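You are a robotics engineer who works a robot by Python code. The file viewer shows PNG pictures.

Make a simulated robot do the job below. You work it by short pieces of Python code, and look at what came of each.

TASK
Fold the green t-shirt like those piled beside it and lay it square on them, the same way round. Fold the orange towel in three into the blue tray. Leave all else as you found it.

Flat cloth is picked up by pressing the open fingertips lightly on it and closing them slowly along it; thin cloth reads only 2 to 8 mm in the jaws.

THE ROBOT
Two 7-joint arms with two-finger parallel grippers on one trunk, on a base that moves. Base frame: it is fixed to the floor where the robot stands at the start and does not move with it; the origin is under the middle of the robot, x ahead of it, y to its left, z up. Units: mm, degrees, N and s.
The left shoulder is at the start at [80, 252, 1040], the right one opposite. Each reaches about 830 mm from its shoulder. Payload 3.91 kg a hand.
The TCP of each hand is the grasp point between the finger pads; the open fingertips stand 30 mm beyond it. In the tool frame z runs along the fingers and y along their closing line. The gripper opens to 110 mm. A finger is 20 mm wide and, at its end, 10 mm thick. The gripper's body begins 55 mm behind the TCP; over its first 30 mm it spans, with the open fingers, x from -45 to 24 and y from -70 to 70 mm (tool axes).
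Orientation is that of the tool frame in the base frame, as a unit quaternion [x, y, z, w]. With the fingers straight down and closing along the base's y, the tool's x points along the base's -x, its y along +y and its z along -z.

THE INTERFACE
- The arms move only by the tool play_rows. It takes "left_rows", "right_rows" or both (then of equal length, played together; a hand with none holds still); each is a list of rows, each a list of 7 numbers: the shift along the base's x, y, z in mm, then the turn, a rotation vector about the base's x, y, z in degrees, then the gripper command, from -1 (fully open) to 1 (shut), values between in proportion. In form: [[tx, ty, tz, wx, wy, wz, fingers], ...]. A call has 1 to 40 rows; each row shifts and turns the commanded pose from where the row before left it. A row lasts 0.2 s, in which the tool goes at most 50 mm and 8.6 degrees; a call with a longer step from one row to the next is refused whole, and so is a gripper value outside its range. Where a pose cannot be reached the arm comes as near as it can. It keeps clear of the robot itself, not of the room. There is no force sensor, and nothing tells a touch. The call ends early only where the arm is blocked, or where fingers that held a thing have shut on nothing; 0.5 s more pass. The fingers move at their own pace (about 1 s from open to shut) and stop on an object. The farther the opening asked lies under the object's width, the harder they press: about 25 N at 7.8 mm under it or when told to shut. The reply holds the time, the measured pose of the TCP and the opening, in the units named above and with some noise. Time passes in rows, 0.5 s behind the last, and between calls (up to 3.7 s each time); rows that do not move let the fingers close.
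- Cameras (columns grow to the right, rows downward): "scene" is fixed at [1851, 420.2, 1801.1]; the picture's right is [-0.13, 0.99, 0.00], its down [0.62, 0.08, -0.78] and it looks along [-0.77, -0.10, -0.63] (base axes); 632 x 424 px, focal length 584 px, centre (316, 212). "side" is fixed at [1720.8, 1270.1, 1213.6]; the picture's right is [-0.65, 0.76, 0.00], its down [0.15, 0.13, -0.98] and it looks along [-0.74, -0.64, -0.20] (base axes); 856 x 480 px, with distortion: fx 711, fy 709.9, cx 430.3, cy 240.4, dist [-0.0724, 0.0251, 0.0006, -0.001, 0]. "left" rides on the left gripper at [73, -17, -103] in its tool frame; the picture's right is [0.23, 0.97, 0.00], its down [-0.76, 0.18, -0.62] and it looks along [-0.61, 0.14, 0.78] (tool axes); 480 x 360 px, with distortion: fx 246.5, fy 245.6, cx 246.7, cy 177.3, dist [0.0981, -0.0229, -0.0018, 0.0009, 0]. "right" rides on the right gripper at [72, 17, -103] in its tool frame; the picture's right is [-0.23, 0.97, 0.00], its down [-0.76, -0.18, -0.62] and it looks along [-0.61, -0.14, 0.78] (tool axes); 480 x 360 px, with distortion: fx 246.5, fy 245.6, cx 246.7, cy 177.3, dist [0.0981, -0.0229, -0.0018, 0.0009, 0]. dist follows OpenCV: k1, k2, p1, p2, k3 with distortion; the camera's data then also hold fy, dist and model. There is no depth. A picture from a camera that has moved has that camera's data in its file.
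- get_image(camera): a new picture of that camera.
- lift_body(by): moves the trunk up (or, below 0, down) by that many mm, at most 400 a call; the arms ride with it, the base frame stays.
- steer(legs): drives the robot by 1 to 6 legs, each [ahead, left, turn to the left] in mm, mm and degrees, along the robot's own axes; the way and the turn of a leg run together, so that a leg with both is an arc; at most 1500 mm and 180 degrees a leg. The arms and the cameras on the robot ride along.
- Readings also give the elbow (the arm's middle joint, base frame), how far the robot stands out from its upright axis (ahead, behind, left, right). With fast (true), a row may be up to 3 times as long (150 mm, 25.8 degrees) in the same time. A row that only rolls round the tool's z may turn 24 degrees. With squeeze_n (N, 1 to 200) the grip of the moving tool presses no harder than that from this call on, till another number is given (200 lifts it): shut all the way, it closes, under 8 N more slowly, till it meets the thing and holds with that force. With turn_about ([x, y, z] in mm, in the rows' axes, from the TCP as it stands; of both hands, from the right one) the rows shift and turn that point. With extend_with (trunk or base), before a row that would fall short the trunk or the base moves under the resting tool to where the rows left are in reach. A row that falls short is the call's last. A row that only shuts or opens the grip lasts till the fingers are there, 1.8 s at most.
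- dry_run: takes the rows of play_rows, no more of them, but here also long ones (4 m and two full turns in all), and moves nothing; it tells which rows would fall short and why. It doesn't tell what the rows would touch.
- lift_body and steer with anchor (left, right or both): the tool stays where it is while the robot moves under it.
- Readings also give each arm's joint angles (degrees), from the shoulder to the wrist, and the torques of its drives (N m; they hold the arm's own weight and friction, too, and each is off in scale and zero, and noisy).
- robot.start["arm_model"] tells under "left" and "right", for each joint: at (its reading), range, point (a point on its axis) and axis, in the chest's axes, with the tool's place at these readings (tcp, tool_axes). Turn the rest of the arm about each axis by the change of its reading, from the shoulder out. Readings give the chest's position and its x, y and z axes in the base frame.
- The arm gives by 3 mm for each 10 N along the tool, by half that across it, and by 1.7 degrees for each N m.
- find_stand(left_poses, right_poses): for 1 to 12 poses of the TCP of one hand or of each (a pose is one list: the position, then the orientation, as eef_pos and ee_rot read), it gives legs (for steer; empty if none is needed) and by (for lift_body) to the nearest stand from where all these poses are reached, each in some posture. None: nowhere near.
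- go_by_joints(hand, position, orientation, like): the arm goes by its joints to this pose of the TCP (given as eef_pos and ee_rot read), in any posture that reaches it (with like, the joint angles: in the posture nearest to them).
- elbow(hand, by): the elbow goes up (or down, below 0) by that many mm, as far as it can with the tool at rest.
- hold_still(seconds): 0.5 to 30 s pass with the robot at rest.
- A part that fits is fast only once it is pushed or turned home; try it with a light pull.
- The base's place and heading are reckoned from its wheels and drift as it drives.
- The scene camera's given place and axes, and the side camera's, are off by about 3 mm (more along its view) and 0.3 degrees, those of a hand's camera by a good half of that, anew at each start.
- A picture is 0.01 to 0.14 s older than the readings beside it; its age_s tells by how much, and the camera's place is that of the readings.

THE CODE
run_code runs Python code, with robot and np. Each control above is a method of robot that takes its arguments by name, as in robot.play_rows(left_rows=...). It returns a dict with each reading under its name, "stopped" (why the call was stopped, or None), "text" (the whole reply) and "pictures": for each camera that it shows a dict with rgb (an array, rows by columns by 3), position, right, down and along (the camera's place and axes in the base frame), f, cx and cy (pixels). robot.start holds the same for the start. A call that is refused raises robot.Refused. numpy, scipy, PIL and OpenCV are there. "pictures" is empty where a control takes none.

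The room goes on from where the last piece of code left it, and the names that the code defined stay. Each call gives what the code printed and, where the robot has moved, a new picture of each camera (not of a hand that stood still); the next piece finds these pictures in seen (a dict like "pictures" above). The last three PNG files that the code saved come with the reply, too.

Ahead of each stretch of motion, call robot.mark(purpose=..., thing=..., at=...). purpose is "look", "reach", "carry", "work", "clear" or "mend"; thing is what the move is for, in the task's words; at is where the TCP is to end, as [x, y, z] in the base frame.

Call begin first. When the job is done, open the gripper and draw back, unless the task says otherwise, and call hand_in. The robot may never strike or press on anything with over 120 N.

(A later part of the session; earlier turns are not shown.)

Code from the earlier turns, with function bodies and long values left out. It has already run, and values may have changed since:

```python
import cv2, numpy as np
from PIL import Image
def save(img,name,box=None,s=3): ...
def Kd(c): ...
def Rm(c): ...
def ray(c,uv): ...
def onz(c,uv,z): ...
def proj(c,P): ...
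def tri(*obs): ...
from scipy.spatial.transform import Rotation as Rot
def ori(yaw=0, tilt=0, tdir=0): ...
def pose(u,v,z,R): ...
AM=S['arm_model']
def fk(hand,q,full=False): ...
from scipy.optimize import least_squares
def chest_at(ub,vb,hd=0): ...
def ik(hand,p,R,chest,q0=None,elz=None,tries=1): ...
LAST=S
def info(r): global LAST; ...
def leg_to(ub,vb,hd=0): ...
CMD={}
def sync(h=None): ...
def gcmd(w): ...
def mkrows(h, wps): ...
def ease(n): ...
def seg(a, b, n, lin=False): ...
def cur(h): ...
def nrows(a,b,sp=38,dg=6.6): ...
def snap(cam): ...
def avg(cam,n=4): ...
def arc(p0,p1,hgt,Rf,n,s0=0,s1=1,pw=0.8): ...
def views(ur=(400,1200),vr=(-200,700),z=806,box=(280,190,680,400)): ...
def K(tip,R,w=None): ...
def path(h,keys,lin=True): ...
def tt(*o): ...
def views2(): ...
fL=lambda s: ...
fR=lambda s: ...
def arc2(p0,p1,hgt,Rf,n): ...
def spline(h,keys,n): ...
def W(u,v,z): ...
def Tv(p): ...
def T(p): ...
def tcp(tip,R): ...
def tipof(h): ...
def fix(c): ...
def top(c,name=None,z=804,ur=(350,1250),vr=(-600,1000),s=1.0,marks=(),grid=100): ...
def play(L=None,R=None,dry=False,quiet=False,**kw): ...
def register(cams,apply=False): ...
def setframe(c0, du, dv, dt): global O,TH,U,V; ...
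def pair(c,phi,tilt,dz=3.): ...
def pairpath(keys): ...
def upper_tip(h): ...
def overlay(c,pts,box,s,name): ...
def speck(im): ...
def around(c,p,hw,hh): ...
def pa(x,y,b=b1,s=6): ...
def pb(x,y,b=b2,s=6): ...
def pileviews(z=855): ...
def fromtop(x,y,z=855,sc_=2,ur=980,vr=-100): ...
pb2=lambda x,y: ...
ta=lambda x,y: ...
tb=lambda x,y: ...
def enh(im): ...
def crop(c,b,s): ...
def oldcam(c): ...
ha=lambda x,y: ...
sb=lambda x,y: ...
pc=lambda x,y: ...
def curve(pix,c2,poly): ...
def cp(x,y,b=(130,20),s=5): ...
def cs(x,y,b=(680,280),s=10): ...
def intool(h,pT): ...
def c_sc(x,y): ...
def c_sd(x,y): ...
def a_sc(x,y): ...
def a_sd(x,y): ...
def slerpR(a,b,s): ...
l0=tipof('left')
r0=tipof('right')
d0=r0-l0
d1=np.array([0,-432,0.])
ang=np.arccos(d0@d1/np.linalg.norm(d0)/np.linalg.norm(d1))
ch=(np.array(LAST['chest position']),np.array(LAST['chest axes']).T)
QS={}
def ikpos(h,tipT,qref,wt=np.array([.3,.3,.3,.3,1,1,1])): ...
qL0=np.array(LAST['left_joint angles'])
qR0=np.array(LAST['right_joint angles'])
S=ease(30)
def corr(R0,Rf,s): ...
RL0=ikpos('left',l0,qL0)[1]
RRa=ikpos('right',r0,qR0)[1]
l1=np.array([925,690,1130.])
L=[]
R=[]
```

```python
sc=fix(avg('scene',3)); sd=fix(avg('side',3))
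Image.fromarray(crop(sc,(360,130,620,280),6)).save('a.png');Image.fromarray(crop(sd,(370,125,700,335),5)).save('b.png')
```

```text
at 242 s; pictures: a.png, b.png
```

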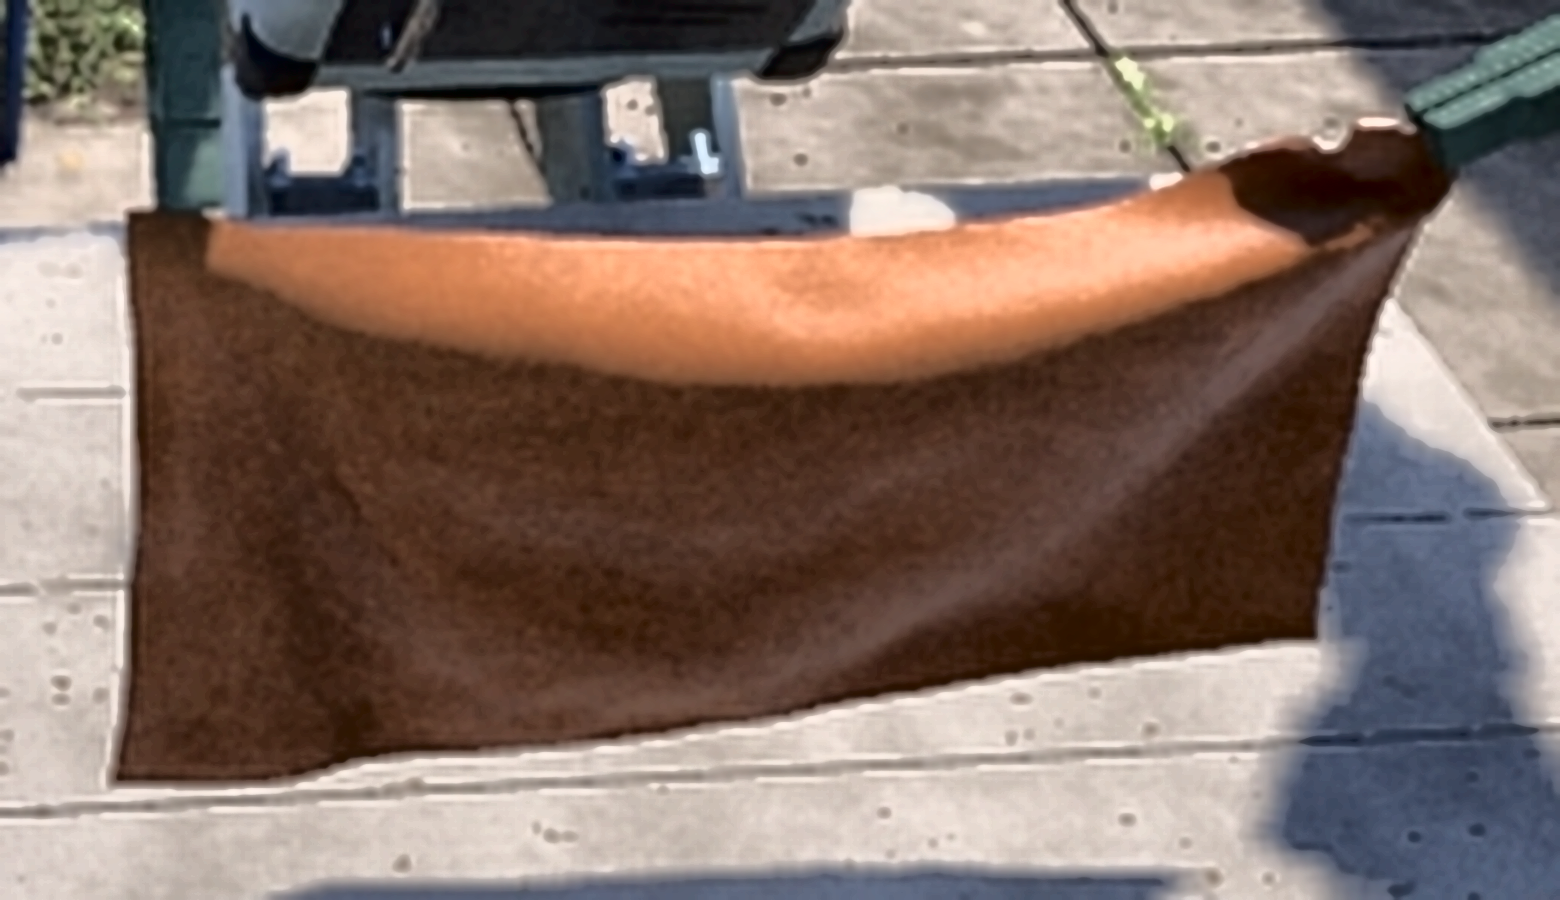

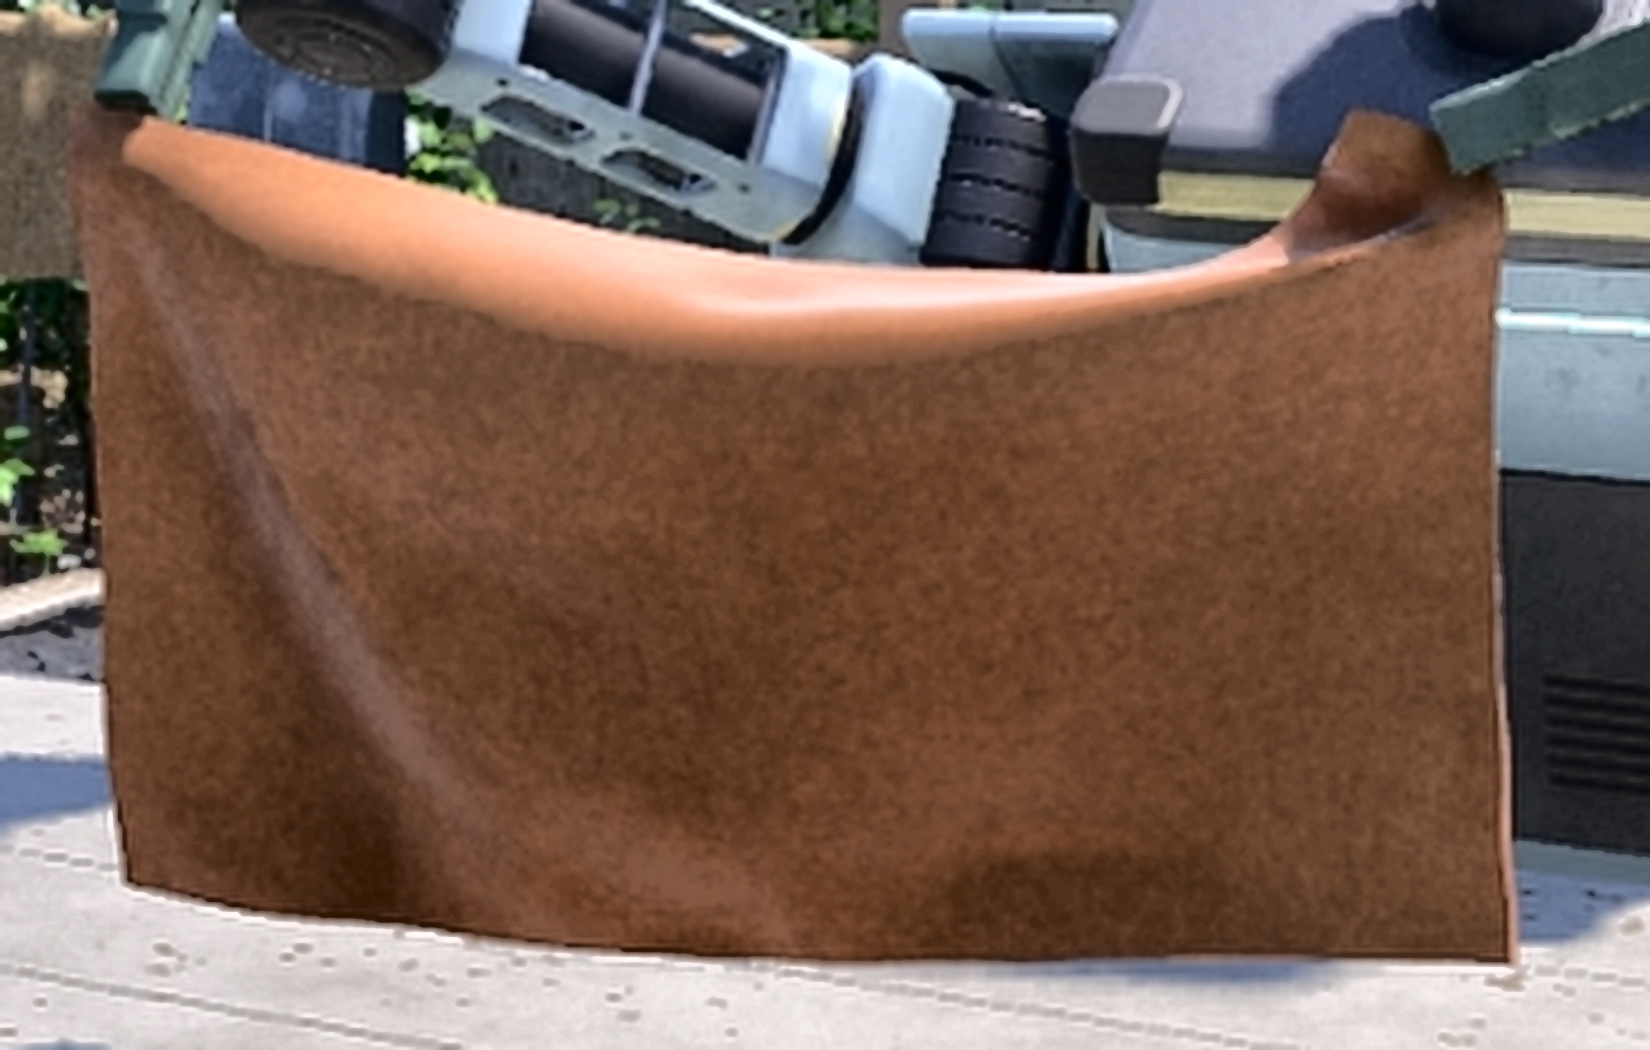

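```python
def a_sc(x,y): return (360+x/6-.5,130+y/6-.5)
def a_sd(x,y): return (370+x/5-.5,125+y/5-.5)
cc={}
for nm,a,b in [('D',(112,783),(125,884)),('C',(1318,638),(1518,963)),('E',(127,212),(75,112)),('P',(1355,125),(1350,112))]:
    x=tt((sc,a_sc(*a)),(sd,a_sd(*b)));cc[nm]=x[0];print(nm,x)
print(np.linalg.norm(cc['D']-cc['C']),np.linalg.norm(cc['D']-cc['E']),np.linalg.norm(cc['P']-cc['C']))
```

```text
D (array([915.7, 254. , 860.7]), [[-0.1, 0.3], [0.3, -0.3]])
C (array([915.5, 726.3, 902.2]), [[0.0, 0.0], [0.1, -0.1]])
E (array([ 919.8,  240. , 1131.3]), [[-0.2, 0.4], [0.5, -0.4]])
P (array([ 921.9,  665.3, 1145.8]), [[-0.0, 0.1], [0.2, -0.1]])
474.1197949885661 270.9929334872036 251.20294584259946
at 242 s; pictures: none, as the robot has not moved
```

```python
from scipy.interpolate import PchipInterpolator as PC
# t: Lu,Lv,Lz,Ru,Rv,Rz, Lyaw,Ltilt,Ltdir, Rtilt,Rtdir
tab=np.array([
[0.00, 925,690,1130, 925,258,1130, -270,65,-85, 38,0],
[0.20, 932,675,1068, 932,226,1090, -272,65,-88, 38,0],
[0.34, 900,672,1018, 897,222,1040, -278,63,-90, 38,5],
[0.55, 820,672, 940, 810,222, 952, -295,58,-90, 38,15],
[0.78, 725,672, 858, 706,222, 862, -330,50,-90, 38,32],
[1.00, 652,672, 815, 629,222, 812, -360,45,-90, 36,45]])
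f=PC(tab[:,0],tab[:,1:]);L=[];R=[]
for s in ease(30):
    x=f(s);L.append(K(x[:3],ori(*x[6:9]),0));R.append(K(x[3:6],ori(-90,x[9],x[10]),0))
if play(L=L,R=R,dry=True):
    robot.mark(purpose='carry',thing='orange towel, laid flat on the table',at=W(*L[-1][0]).tolist())
    play(L=L,R=R)
    views(ur=(550,1000),vr=(150,760),box=(380,240,760,420))
```

```text
dry: every row is in reach {'left_rows': (23.1, 6.8, 30), 'right_rows': (25.8, 2.1, 30)}
stopped: None | base u,v,hd [251.2 618.7] -1.2 | chest [ 310.  616. 1055.] t 248.3
  left [651.7 692.4 835.6] w 2.5 q [143, 47, -128, 129, -72, 21, -118] elb [572.0, 1091.0, 1108.0] tq [13.56, -0.42, 6.95, 0.44, -0.15, -0.38, 0.11]
  right [616.5 209.3 837.9] w 2.8 q [131, 108, -107, 131, -82, 51, -74] elb [243.0, 40.0, 1025.0] tq [2.33, -2.82, 6.02, 0.33, 0.23, 0.28, 0.21]
  err left [-0.3 -0.8 -0.6] 0.2 w 2.5
  err right [-0.  -0.2  1.6] 0.5 w 2.8
at 248 s; pictures: scene, right, left, side, a.png, b.png
```

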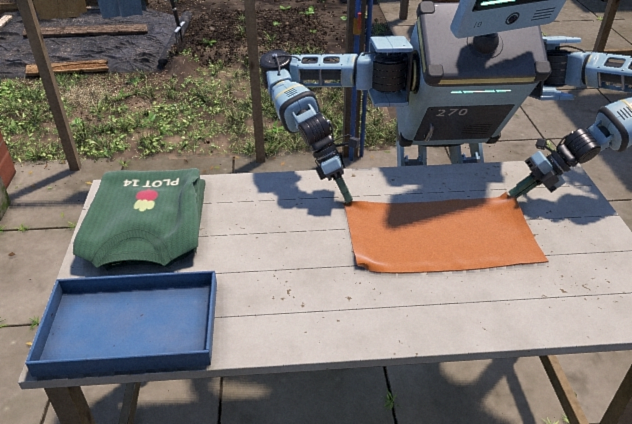

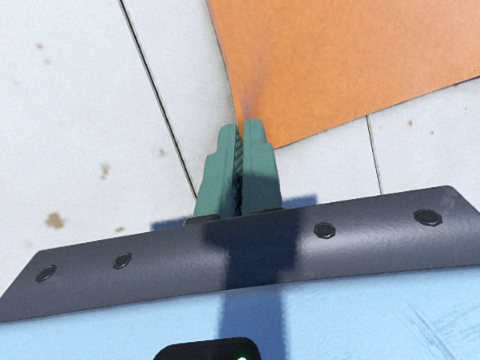

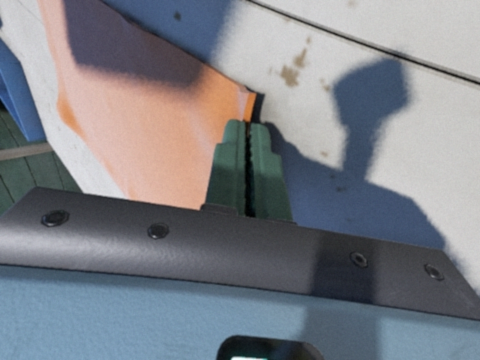

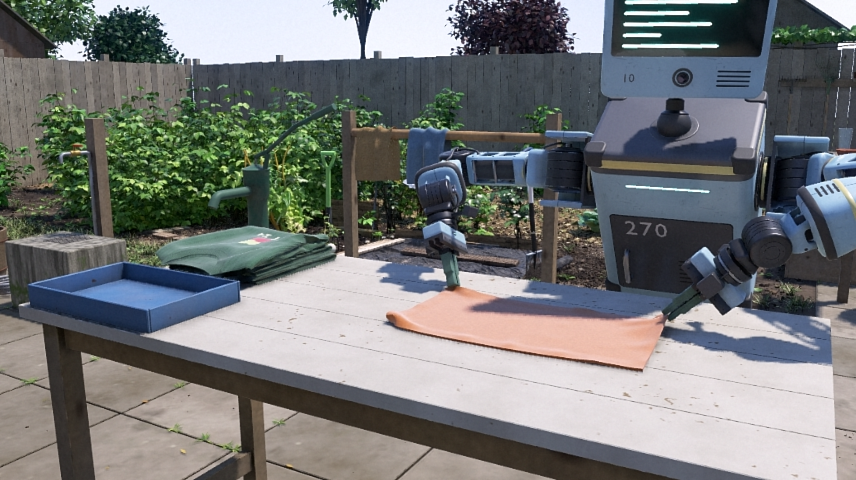

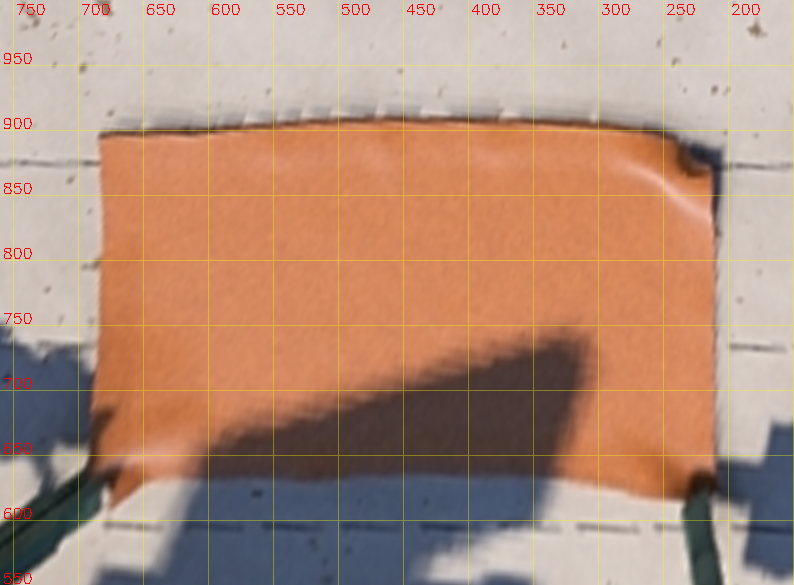

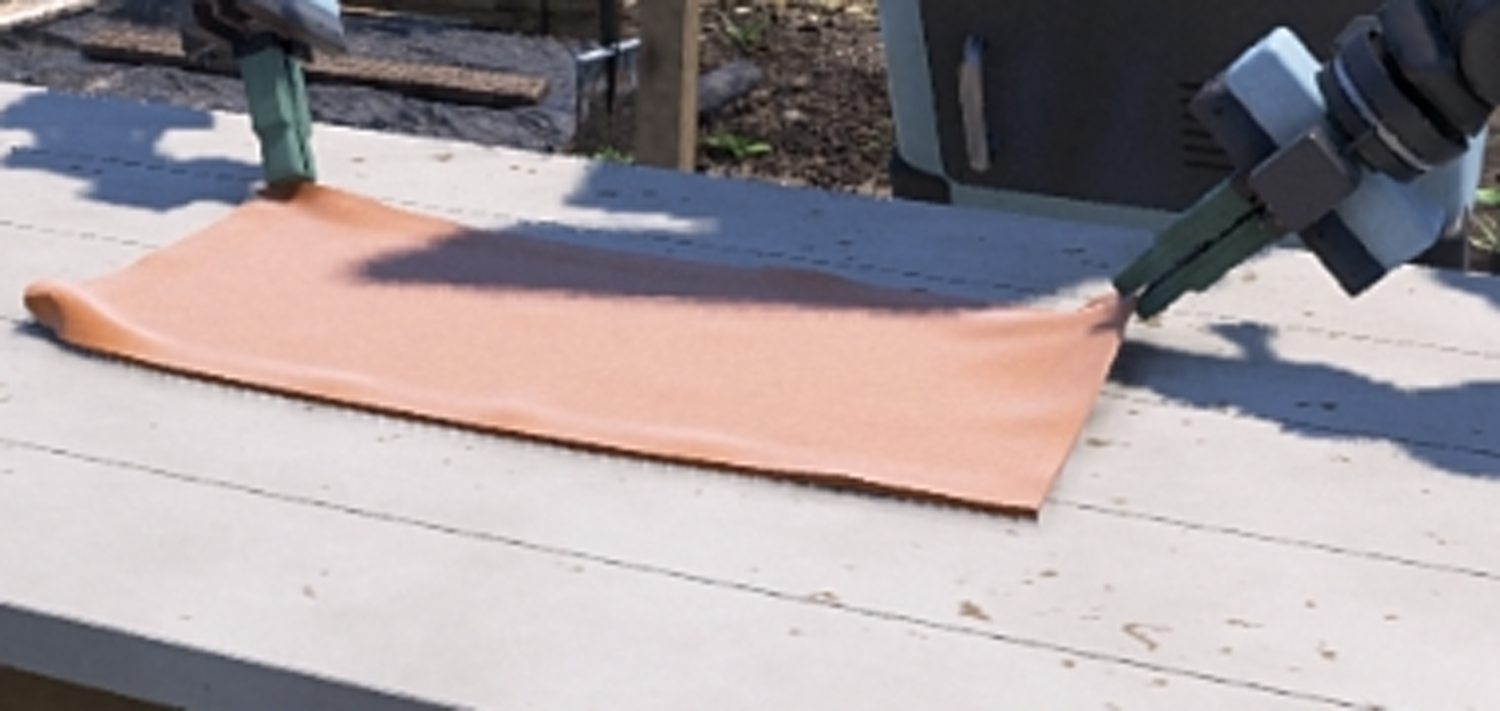

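```python
L=path('left',[(K((612,674,812),ori(0,45,-90),0),6)],False)
R=path('right',[(K((590,222,808),ori(-90,34,48),0),6)],False)
if play(L=L,R=R,dry=True):
    robot.mark(purpose='carry',thing='orange towel, drawn flat',at=W(*L[-1][0]).tolist())
    play(L=L,R=R)
    views(ur=(530,950),vr=(150,760),box=(380,240,760,420))
```

```text
dry: every row is in reach {'left_rows': (8.2, 0.0, 6), 'right_rows': (7.7, 0.5, 6)}
stopped: None | base u,v,hd [251.2 618.7] -1.2 | chest [ 310.  616. 1054.] t 250.0
  left [611.2 694.4 832.6] w 2.5 q [137, 52, -123, 137, -92, 24, -100] elb [559.0, 1110.0, 1082.0] tq [12.08, -0.55, 6.25, 0.71, -0.2, -0.61, 0.06]
  right [578.9 209.6 834.8] w 3.1 q [130, 114, -106, 135, -81, 55, -76] elb [210.0, 50.0, 1023.0] tq [0.94, -3.15, 4.96, 0.36, 0.35, 0.43, 0.25]
  err left [-0.8 -0.8 -0.6] 0.2 w 2.5
  err right [0.1 0.1 1.9] 0.6 w 3.1
at 250 s; pictures: scene, right, left, side, a.png, b.png
```

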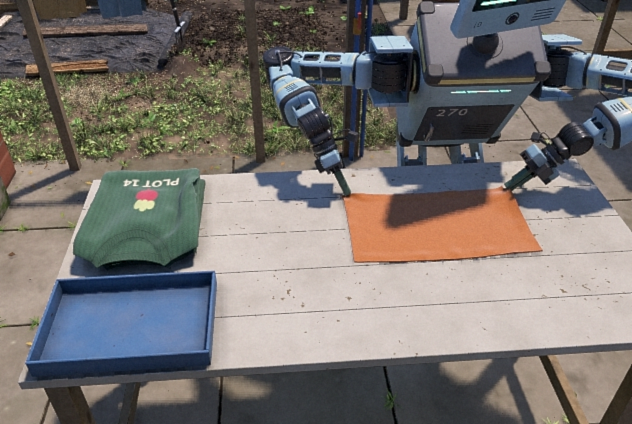

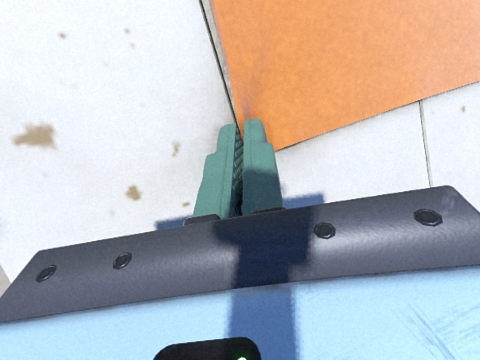

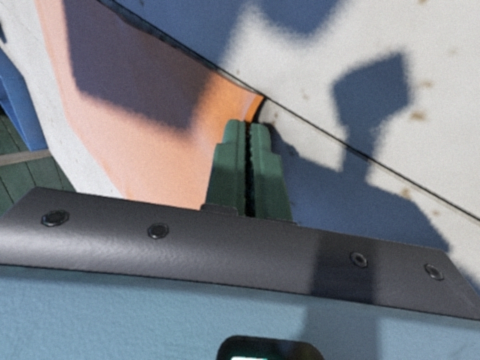

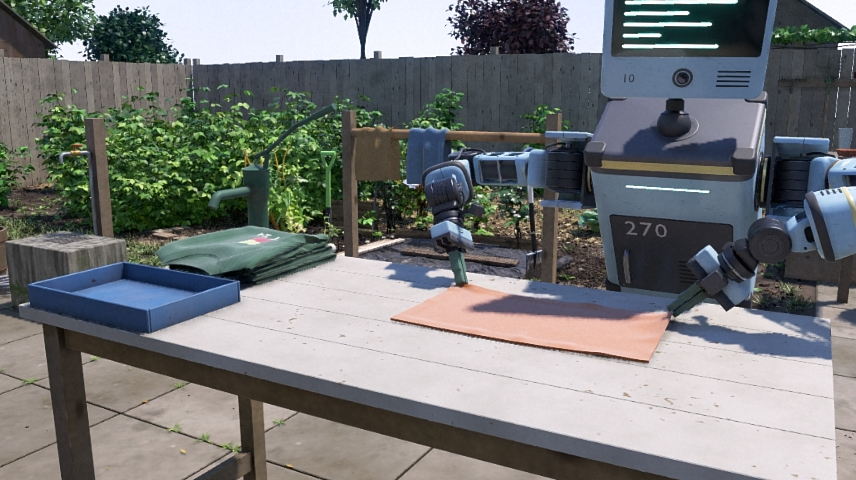

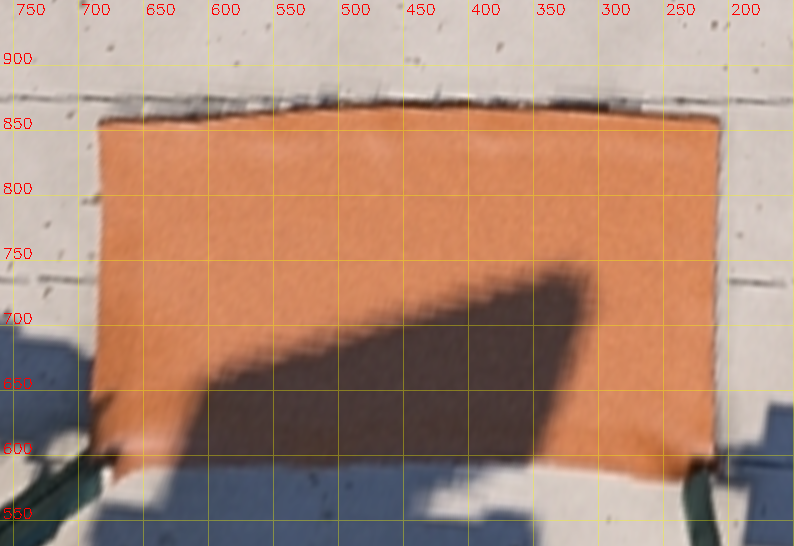

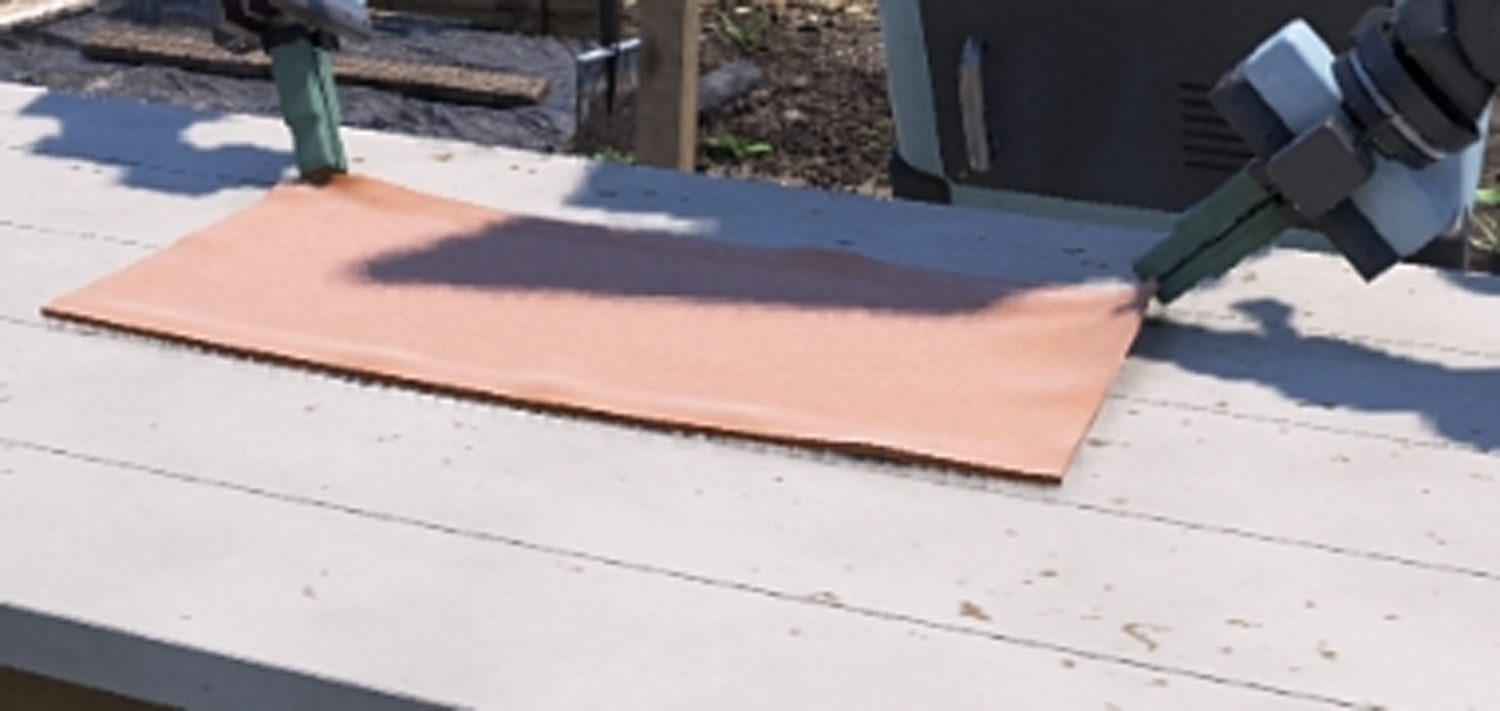

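```python
def ikT(h,tip,Rr,ub,vb,q0,hd=-1.2):
    q,e,el=ik(h,W(*tcp(tip,Rr)),Rr,chest_at(ub,vb,hd),q0);return q.round(0).astype(int).tolist(),round(e,1),el.round(0).tolist()
qL=LAST['left_joint angles'];qR=LAST['right_joint angles']
for vb,tip,tl in [(619,(612,630,880),10),(402,(612,413,880),10),(402,(612,400,850),-15),(402,(612,380,818),-35),(380,(612,380,818),-40)]:
    r=ikT('left',tip,ori(0,tl,-90),251,vb,qL);print('L',vb,tip,tl,r);qL=r[0]
for vb,tip,tl in [(619,(830,665,800),4),(619,(830,620,880),-5),(402,(830,404,818),-35),(402,(830,510,800),0),(380,(830,510,800),-10)]:
    for yw in (-180,0):
        print('R',yw,vb,tip,tl,ikT('right',tip,ori(yw,tl,-90),251,vb,[130,20,-100,70,-80,80,70 if yw else -100]))
```

```text
L 619 (612, 630, 880) 10 ([131, 24, -86, 125, -83, 82, -77], np.float64(0.0), [651.0, 974.0, 1084.0])
L 402 (612, 413, 880) 10 ([131, 24, -86, 125, -83, 82, -77], np.float64(0.0), [651.0, 757.0, 1084.0])
L 402 (612, 400, 850) -15 ([139, 4, -100, 110, -74, 92, -76], np.float64(0.0), [659.0, 642.0, 1125.0])
L 402 (612, 380, 818) -35 ([137, -14, -109, 92, -69, 103, -79], np.float64(0.0), [643.0, 542.0, 1106.0])
L 380 (612, 380, 818) -40 ([138, -14, -111, 93, -68, 105, -79], np.float64(0.0), [643.0, 521.0, 1108.0])
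R -180 619 (830, 665, 800) 4 ([125, -6, -98, 56, -86, 88, 61], np.float64(0.0), [654.0, 428.0, 1046.0])
R 0 619 (830, 665, 800) 4 ([125, -6, -97, 56, -86, 88, -119], np.float64(0.0), [654.0, 428.0, 1045.0])
R -180 619 (830, 620, 880) -5 ([132, 8, -93, 70, -79, 87, 61], np.float64(0.0), [655.0, 347.0, 1089.0])
R 0 619 (830, 620, 880) -5 ([132, 8, -92, 70, -79, 87, -119], np.float64(0.0), [655.0, 347.0, 1087.0])
R -180 402 (830, 404, 818) -35 ([112, 23, -79, 82, -81, 66, 52], np.float64(0.0), [634.0, 40.0, 981.0])
R 0 402 (830, 404, 818) -35 ([110, 23, -77, 82, -83, 67, -127], np.float64(0.0), [634.0, 41.0, 975.0])
R -180 402 (830, 510, 800) 0 ([123, -17, -94, 41, -88, 87, 57], np.float64(0.0), [638.0, 269.0, 1035.0])
R 0 402 (830, 510, 800) 0 ([123, -17, -94, 42, -88, 87, -123], np.float64(0.0), [638.0, 269.0, 1035.0])
R -180 380 (830, 510, 800) -10 ([121, -13, -91, 47, -86, 80, 58], np.float64(0.0), [645.0, 225.0, 1027.0])
R 0 380 (830, 510, 800) -10 ([121, -13, -91, 47, -86, 80, -122], np.float64(0.0), [645.0, 225.0, 1027.0])
at 250 s; pictures: none, as the robot has not moved
```

```python
R=path('right',[(K((587,220,814),ori(-90,34,48),20),2),(K((582,216,835),ori(-90,32,48),26),2)])
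RC=ori(-180,4,-90)
a=R[-1]
ks=[K((640,300,900),ori(-115,24,48),34),K((760,520,905),ori(-155,8,48),42),K((830,668,838),RC,44)]
from scipy.interpolate import CubicSpline
def spl(a,ks,n):
    ks=[a]+ks;t=np.linspace(0,1,len(ks));P=CubicSpline(t,[k[0] for k in ks],bc_type='natural');out=[]
    for s in ease(n):
        i=min(int(s*(len(ks)-1)),len(ks)-2);f=s*(len(ks)-1)-i
        out.append((P(s),slerpR(ks[i][1],ks[i+1][1],f),ks[i][2]*(1-f)+ks[i+1][2]*f))
    return out
R+=spl(a,ks,20)
if play(R=R,dry=True):
    robot.mark(purpose='reach',thing='far corner of the orange towel',at=W(*R[-1][0]).tolist())
    play(R=R)
    rc=avg('right',3)
    top(rc,'c.png',z=805,ur=(760,900),vr=(600,740),s=6,grid=20)
    views(ur=(530,950),vr=(150,760),box=(380,240,760,420))
```

```text
dry: every row is in reach {'right_rows': (52.3, 8.0, 24)}
Traceback (most recent call last):
  File "code100", line 15, in <module>
    play(R=R)
    ~~~~^^^^^
  File "code50", line 39, in play
    r=robot.play_rows(**a,**kw)
Refused: row 14 steps farther than a row can; nothing moved
at 250 s; pictures: scene, side
```

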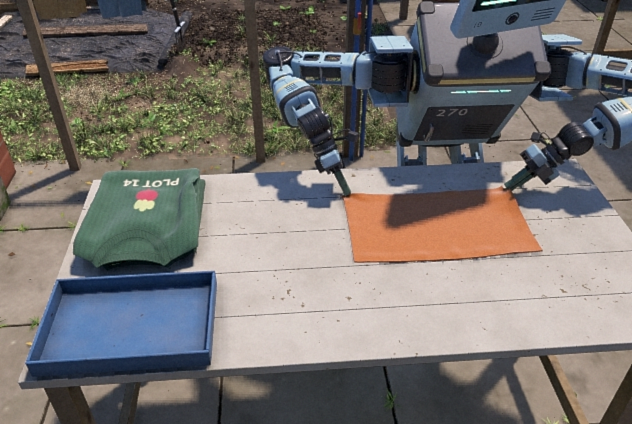

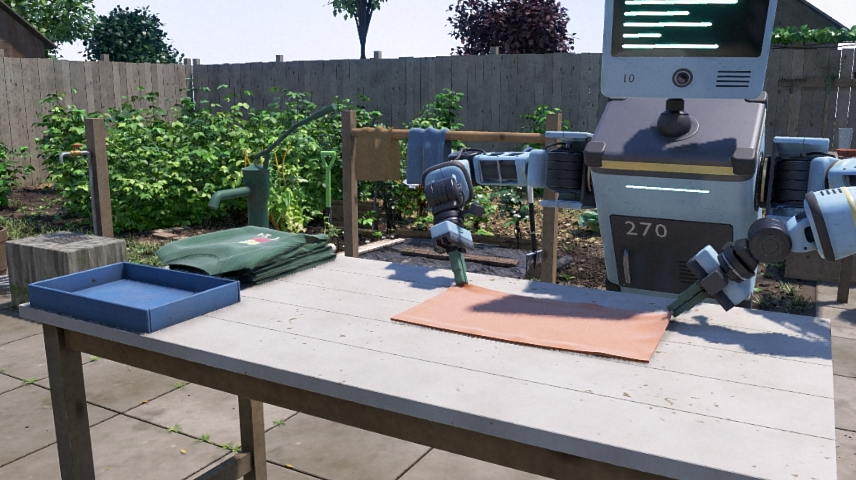

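```python
R=R[:4]+spl(a,ks,23)
if play(R=R,dry=True):
    robot.mark(purpose='reach',thing='far corner of the orange towel',at=W(*R[-1][0]).tolist())
    play(R=R)
    rc=avg('right',3)
    top(rc,'c.png',z=805,ur=(760,900),vr=(600,740),s=6,grid=20)
    views(ur=(530,950),vr=(150,760),box=(380,240,760,420))
```

```text
dry: every row is in reach {'right_rows': (45.3, 7.0, 27)}
stopped: None | base u,v,hd [251.2 618.7] -1.2 | chest [ 310.  616. 1056.] t 255.8
  left [611.5 694.1 832.8] w 2.5 q [137, 52, -123, 137, -92, 24, -100] elb [559.0, 1109.0, 1083.0] tq [11.62, -0.15, 6.24, 0.97, -0.22, -0.62, 0.06]
  right [829.4 670.1 867.8] w 44.2 q [129, -8, -98, 53, -82, 90, 59] elb [647.0, 435.0, 1072.0] tq [21.86, 0.63, 6.0, -0.78, -0.22, -0.03, 0.15]
  err right [-0.6 -0.  -0.1] 0.2 w 44.2
at 256 s; pictures: scene, right, side, c.png, a.png, b.png
```

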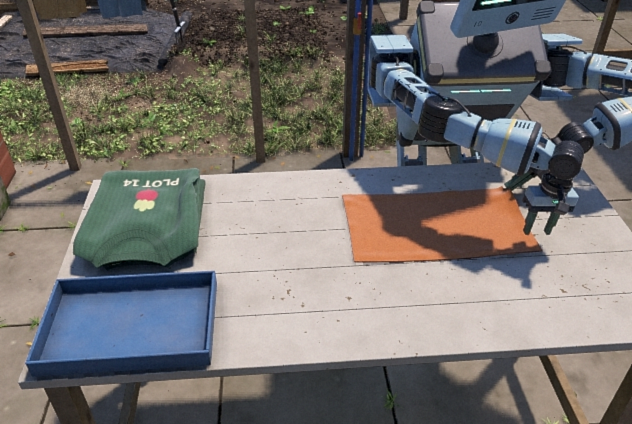

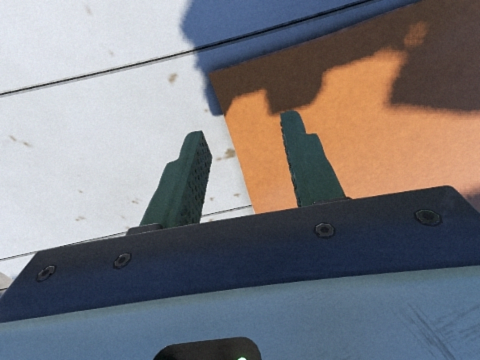

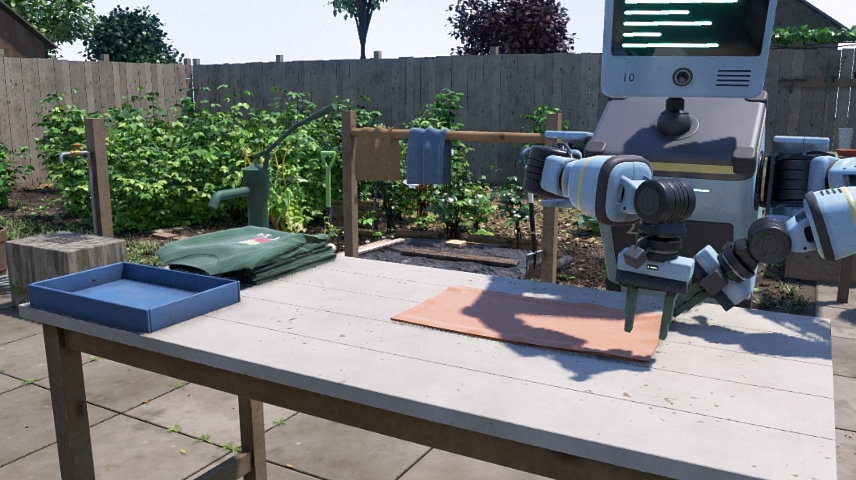

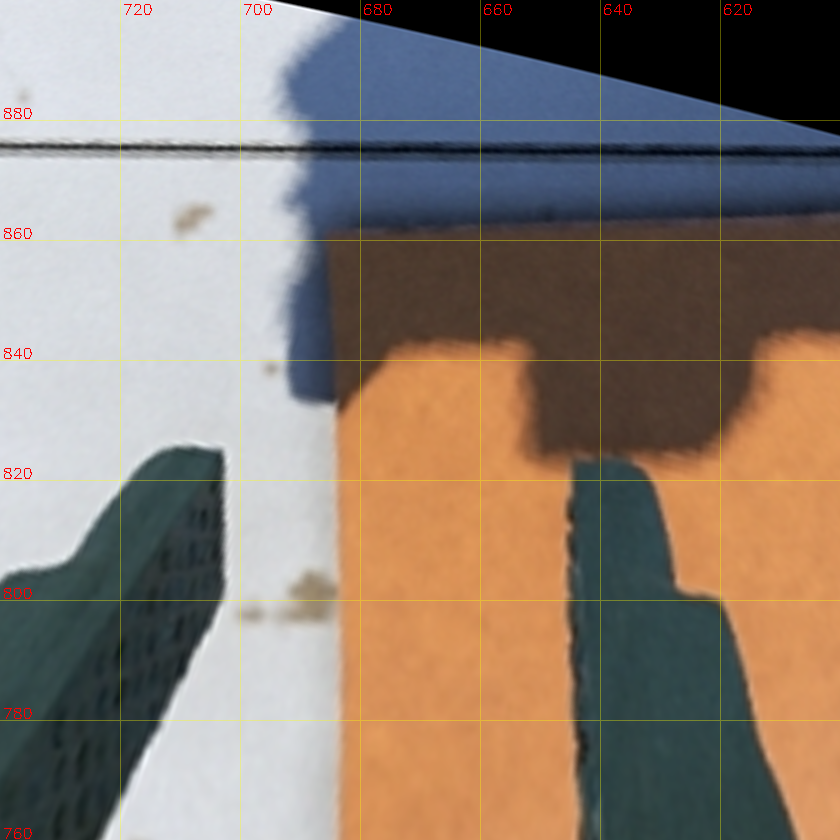

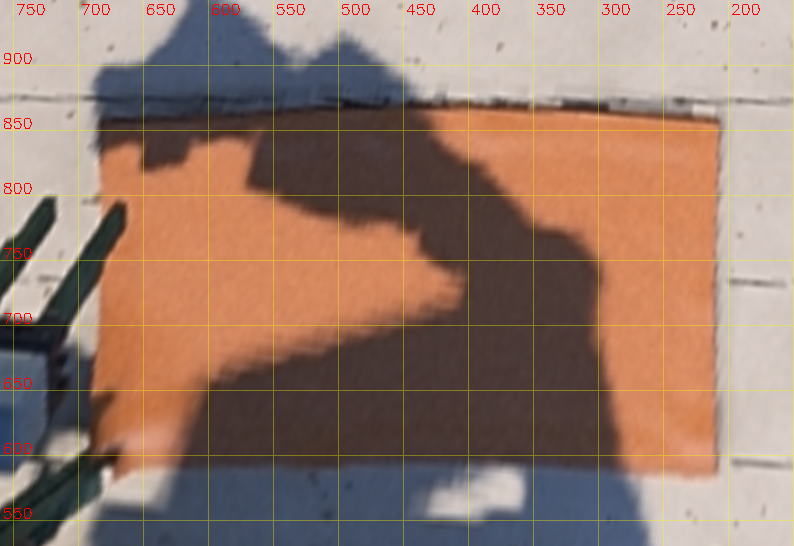

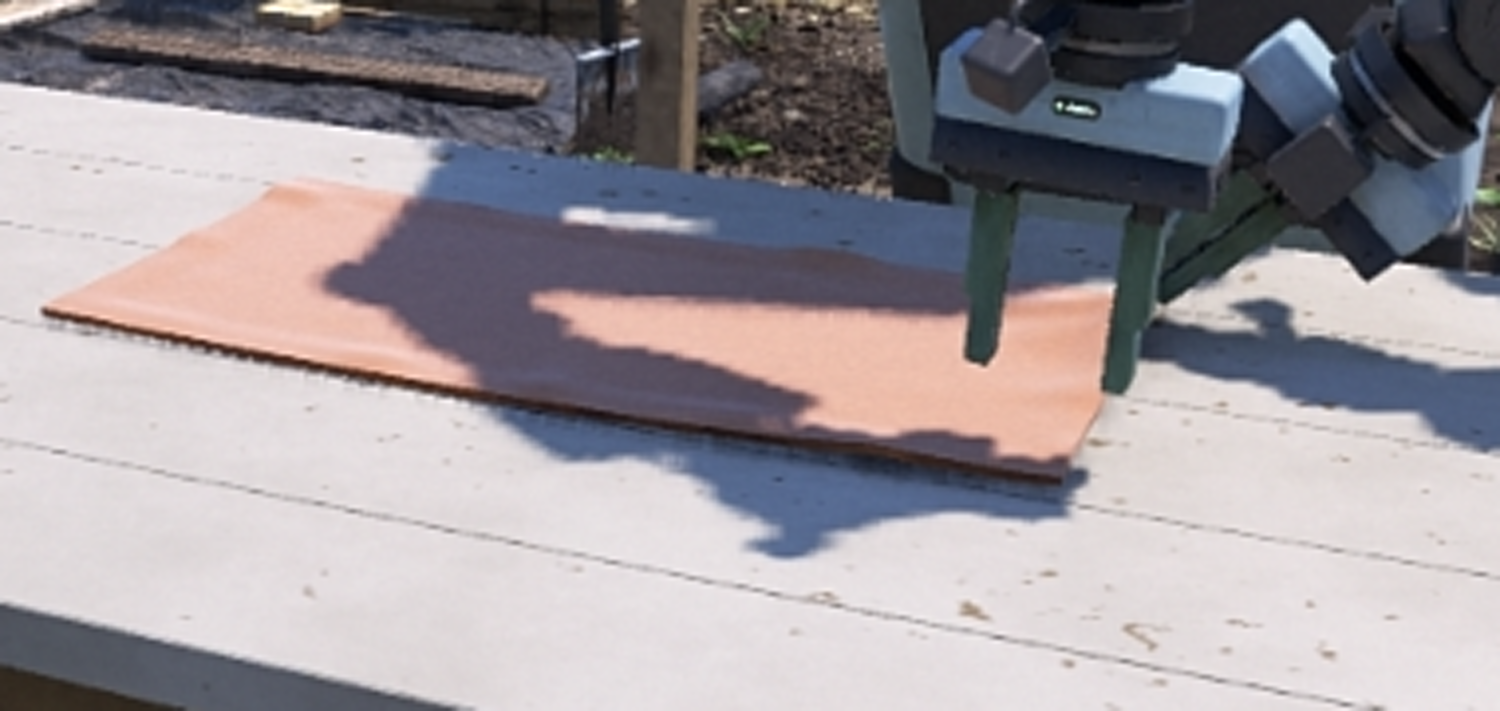

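```python
R=path('right',[(K((830,670,800.5),RC,44),6)],False)
R+=seg(R[-1],K((830,652,800.5),RC,6),8,True)+[K((830,651,801),RC,0)]*2
robot.mark(purpose='reach',thing='far corner of the orange towel',at=W(*R[-1][0]).tolist())
play(R=R)
rc=avg('right',3);sd=fix(avg('side',3))
Image.fromarray(crop(rc,(130,20,370,230),5)).save('a.png')
Image.fromarray(crop(sd,(580,290,720,380),10)).save('b.png')
```

```text
stopped: None | base u,v,hd [251.1 618.8] -1.2 | chest [ 310.  616. 1056.] t 259.1
  left [611.4 694.2 832.8] w 2.5 q [137, 52, -123, 137, -93, 24, -100] elb [559.0, 1109.0, 1083.0] tq [11.89, -0.73, 6.23, 0.98, -0.22, -0.53, 0.1]
  right [829.  652.7 832.5] w 6.2 q [126, -5, -100, 56, -84, 87, 60] elb [651.0, 418.0, 1055.0] tq [19.89, 0.31, 5.71, -0.65, -0.25, 0.17, 0.21]
  err right [-1.  -0.4  1.6] 0.4 w 6.2
at 259 s; pictures: scene, right, side, a.png, b.png
```

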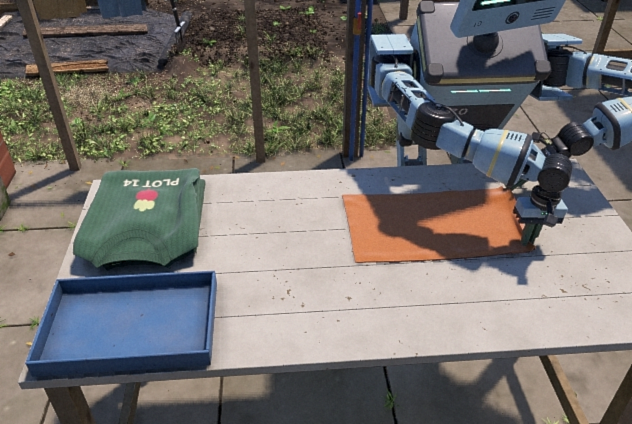

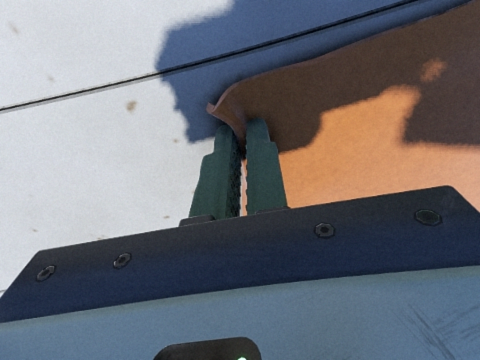

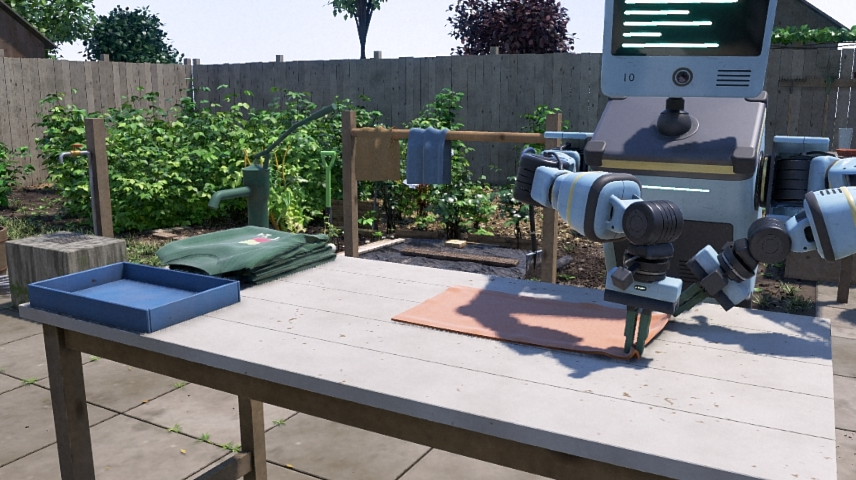

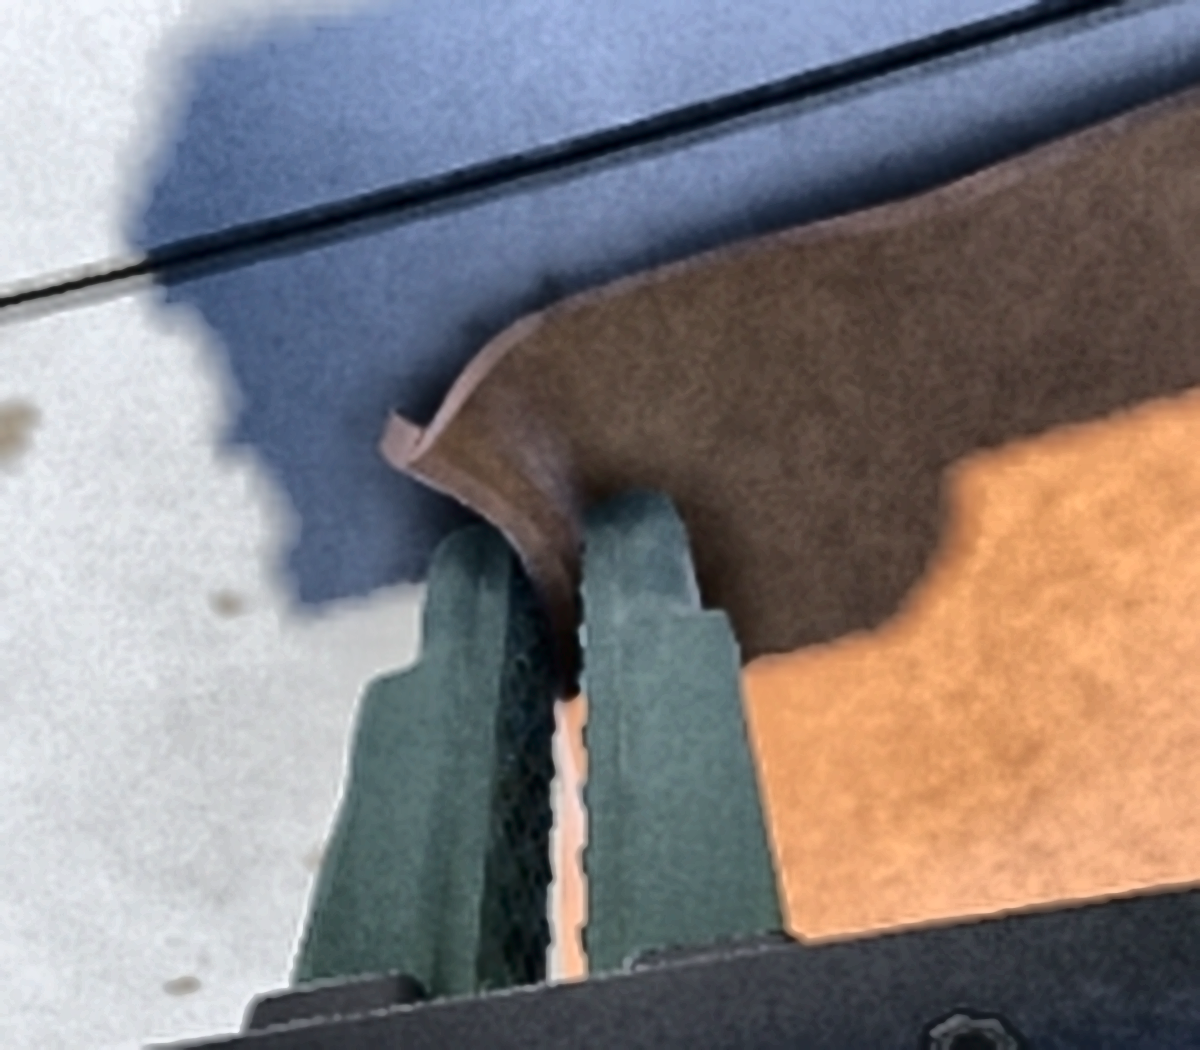

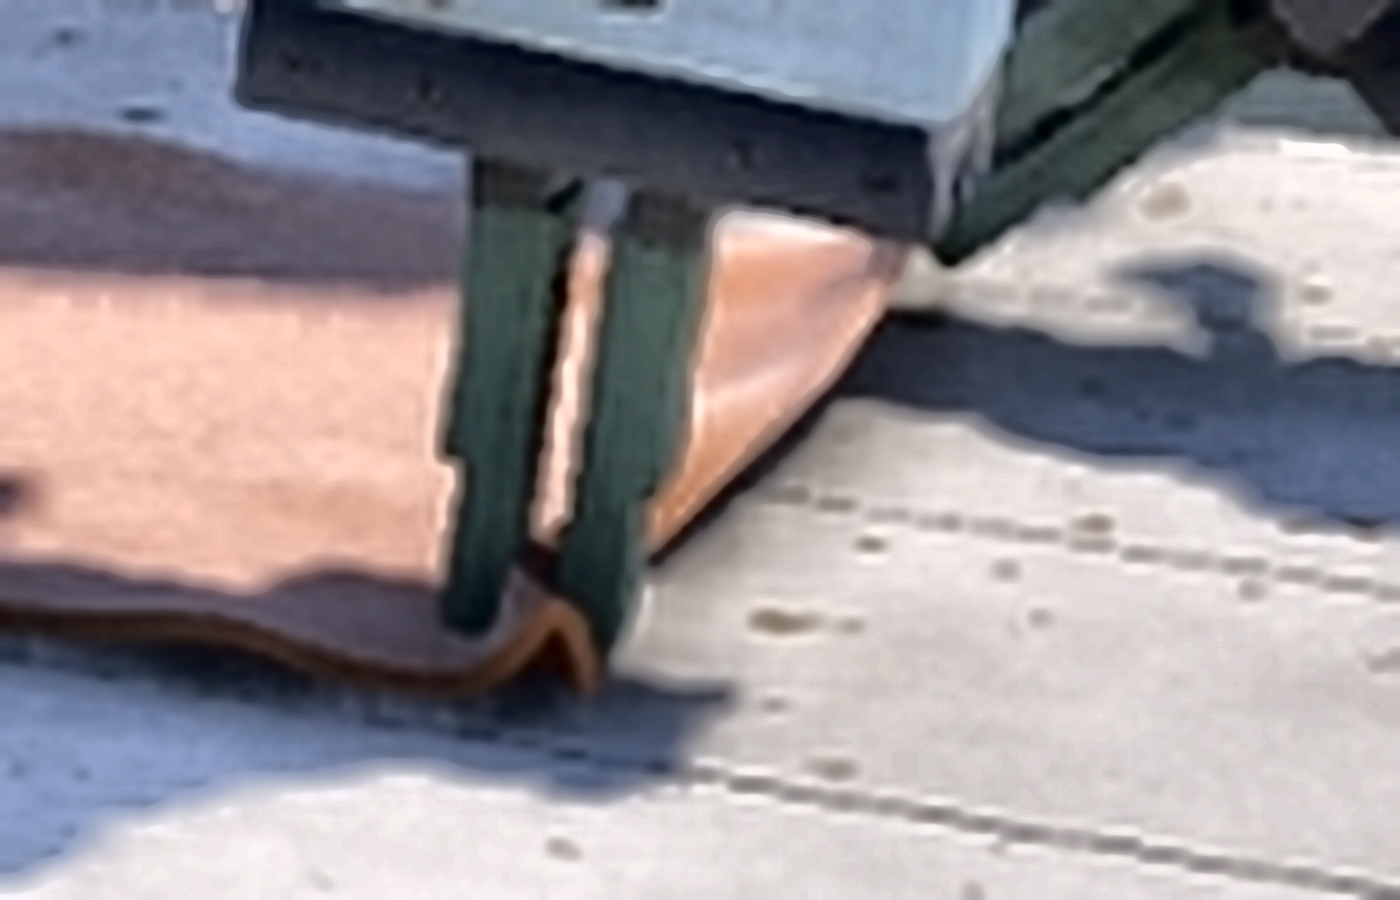

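```python
L=spline('left',[K((612,655,850),ori(0,26,-90),0),K((612,610,876),ori(0,2,-90),0)],9)
R=spline('right',[K((830,643,834),ori(-180,2,-90),0),K((830,622,856),ori(-180,-2,-90),0)],9)
if play(L=L,R=R,dry=True):
    robot.mark(purpose='work',thing='orange towel, first third folded over',at=W(612,411,906).tolist())
    play(L=L,R=R,quiet=True)
    r=robot.steer(legs=[leg_to(251,420,-1.2)]);info(r);sync()
    print(tipof('left'),tipof('right'))
    views(ur=(530,950),vr=(150,760),box=(380,240,760,420))
```

```text
dry: every row is in reach {'left_rows': (16.4, 6.5, 9), 'right_rows': (9.0, 1.1, 9)}
  err left [-0.7 -1.  -0.6] 0.2 w 2.5
  err right [-0.6 -0.2  0.6] 0.3 w 6.2
stopped: None | base u,v,hd [247.1 414.7] -1.0 | chest [ 311.  418. 1055.] t 263.8
  left [612.3 411.9 905.5] w 2.5 q [154, 13, -108, 119, -68, 65, -82] elb [623.0, 708.0, 1203.0] tq [13.67, 2.87, 6.5, -2.32, -0.2, 0.01, 0.15]
  right [829.4 423.  886.3] w 6.2 q [130, 4, -95, 67, -81, 87, 61] elb [655.0, 162.0, 1081.0] tq [22.5, 0.19, 6.93, -1.73, -0.18, -0.05, 0.19]
[612.33632803 410.67456019 875.52496407] [829.35721166 423.87113111 856.3137524 ]
at 264 s; pictures: scene, right, left, side, a.png, b.png
```

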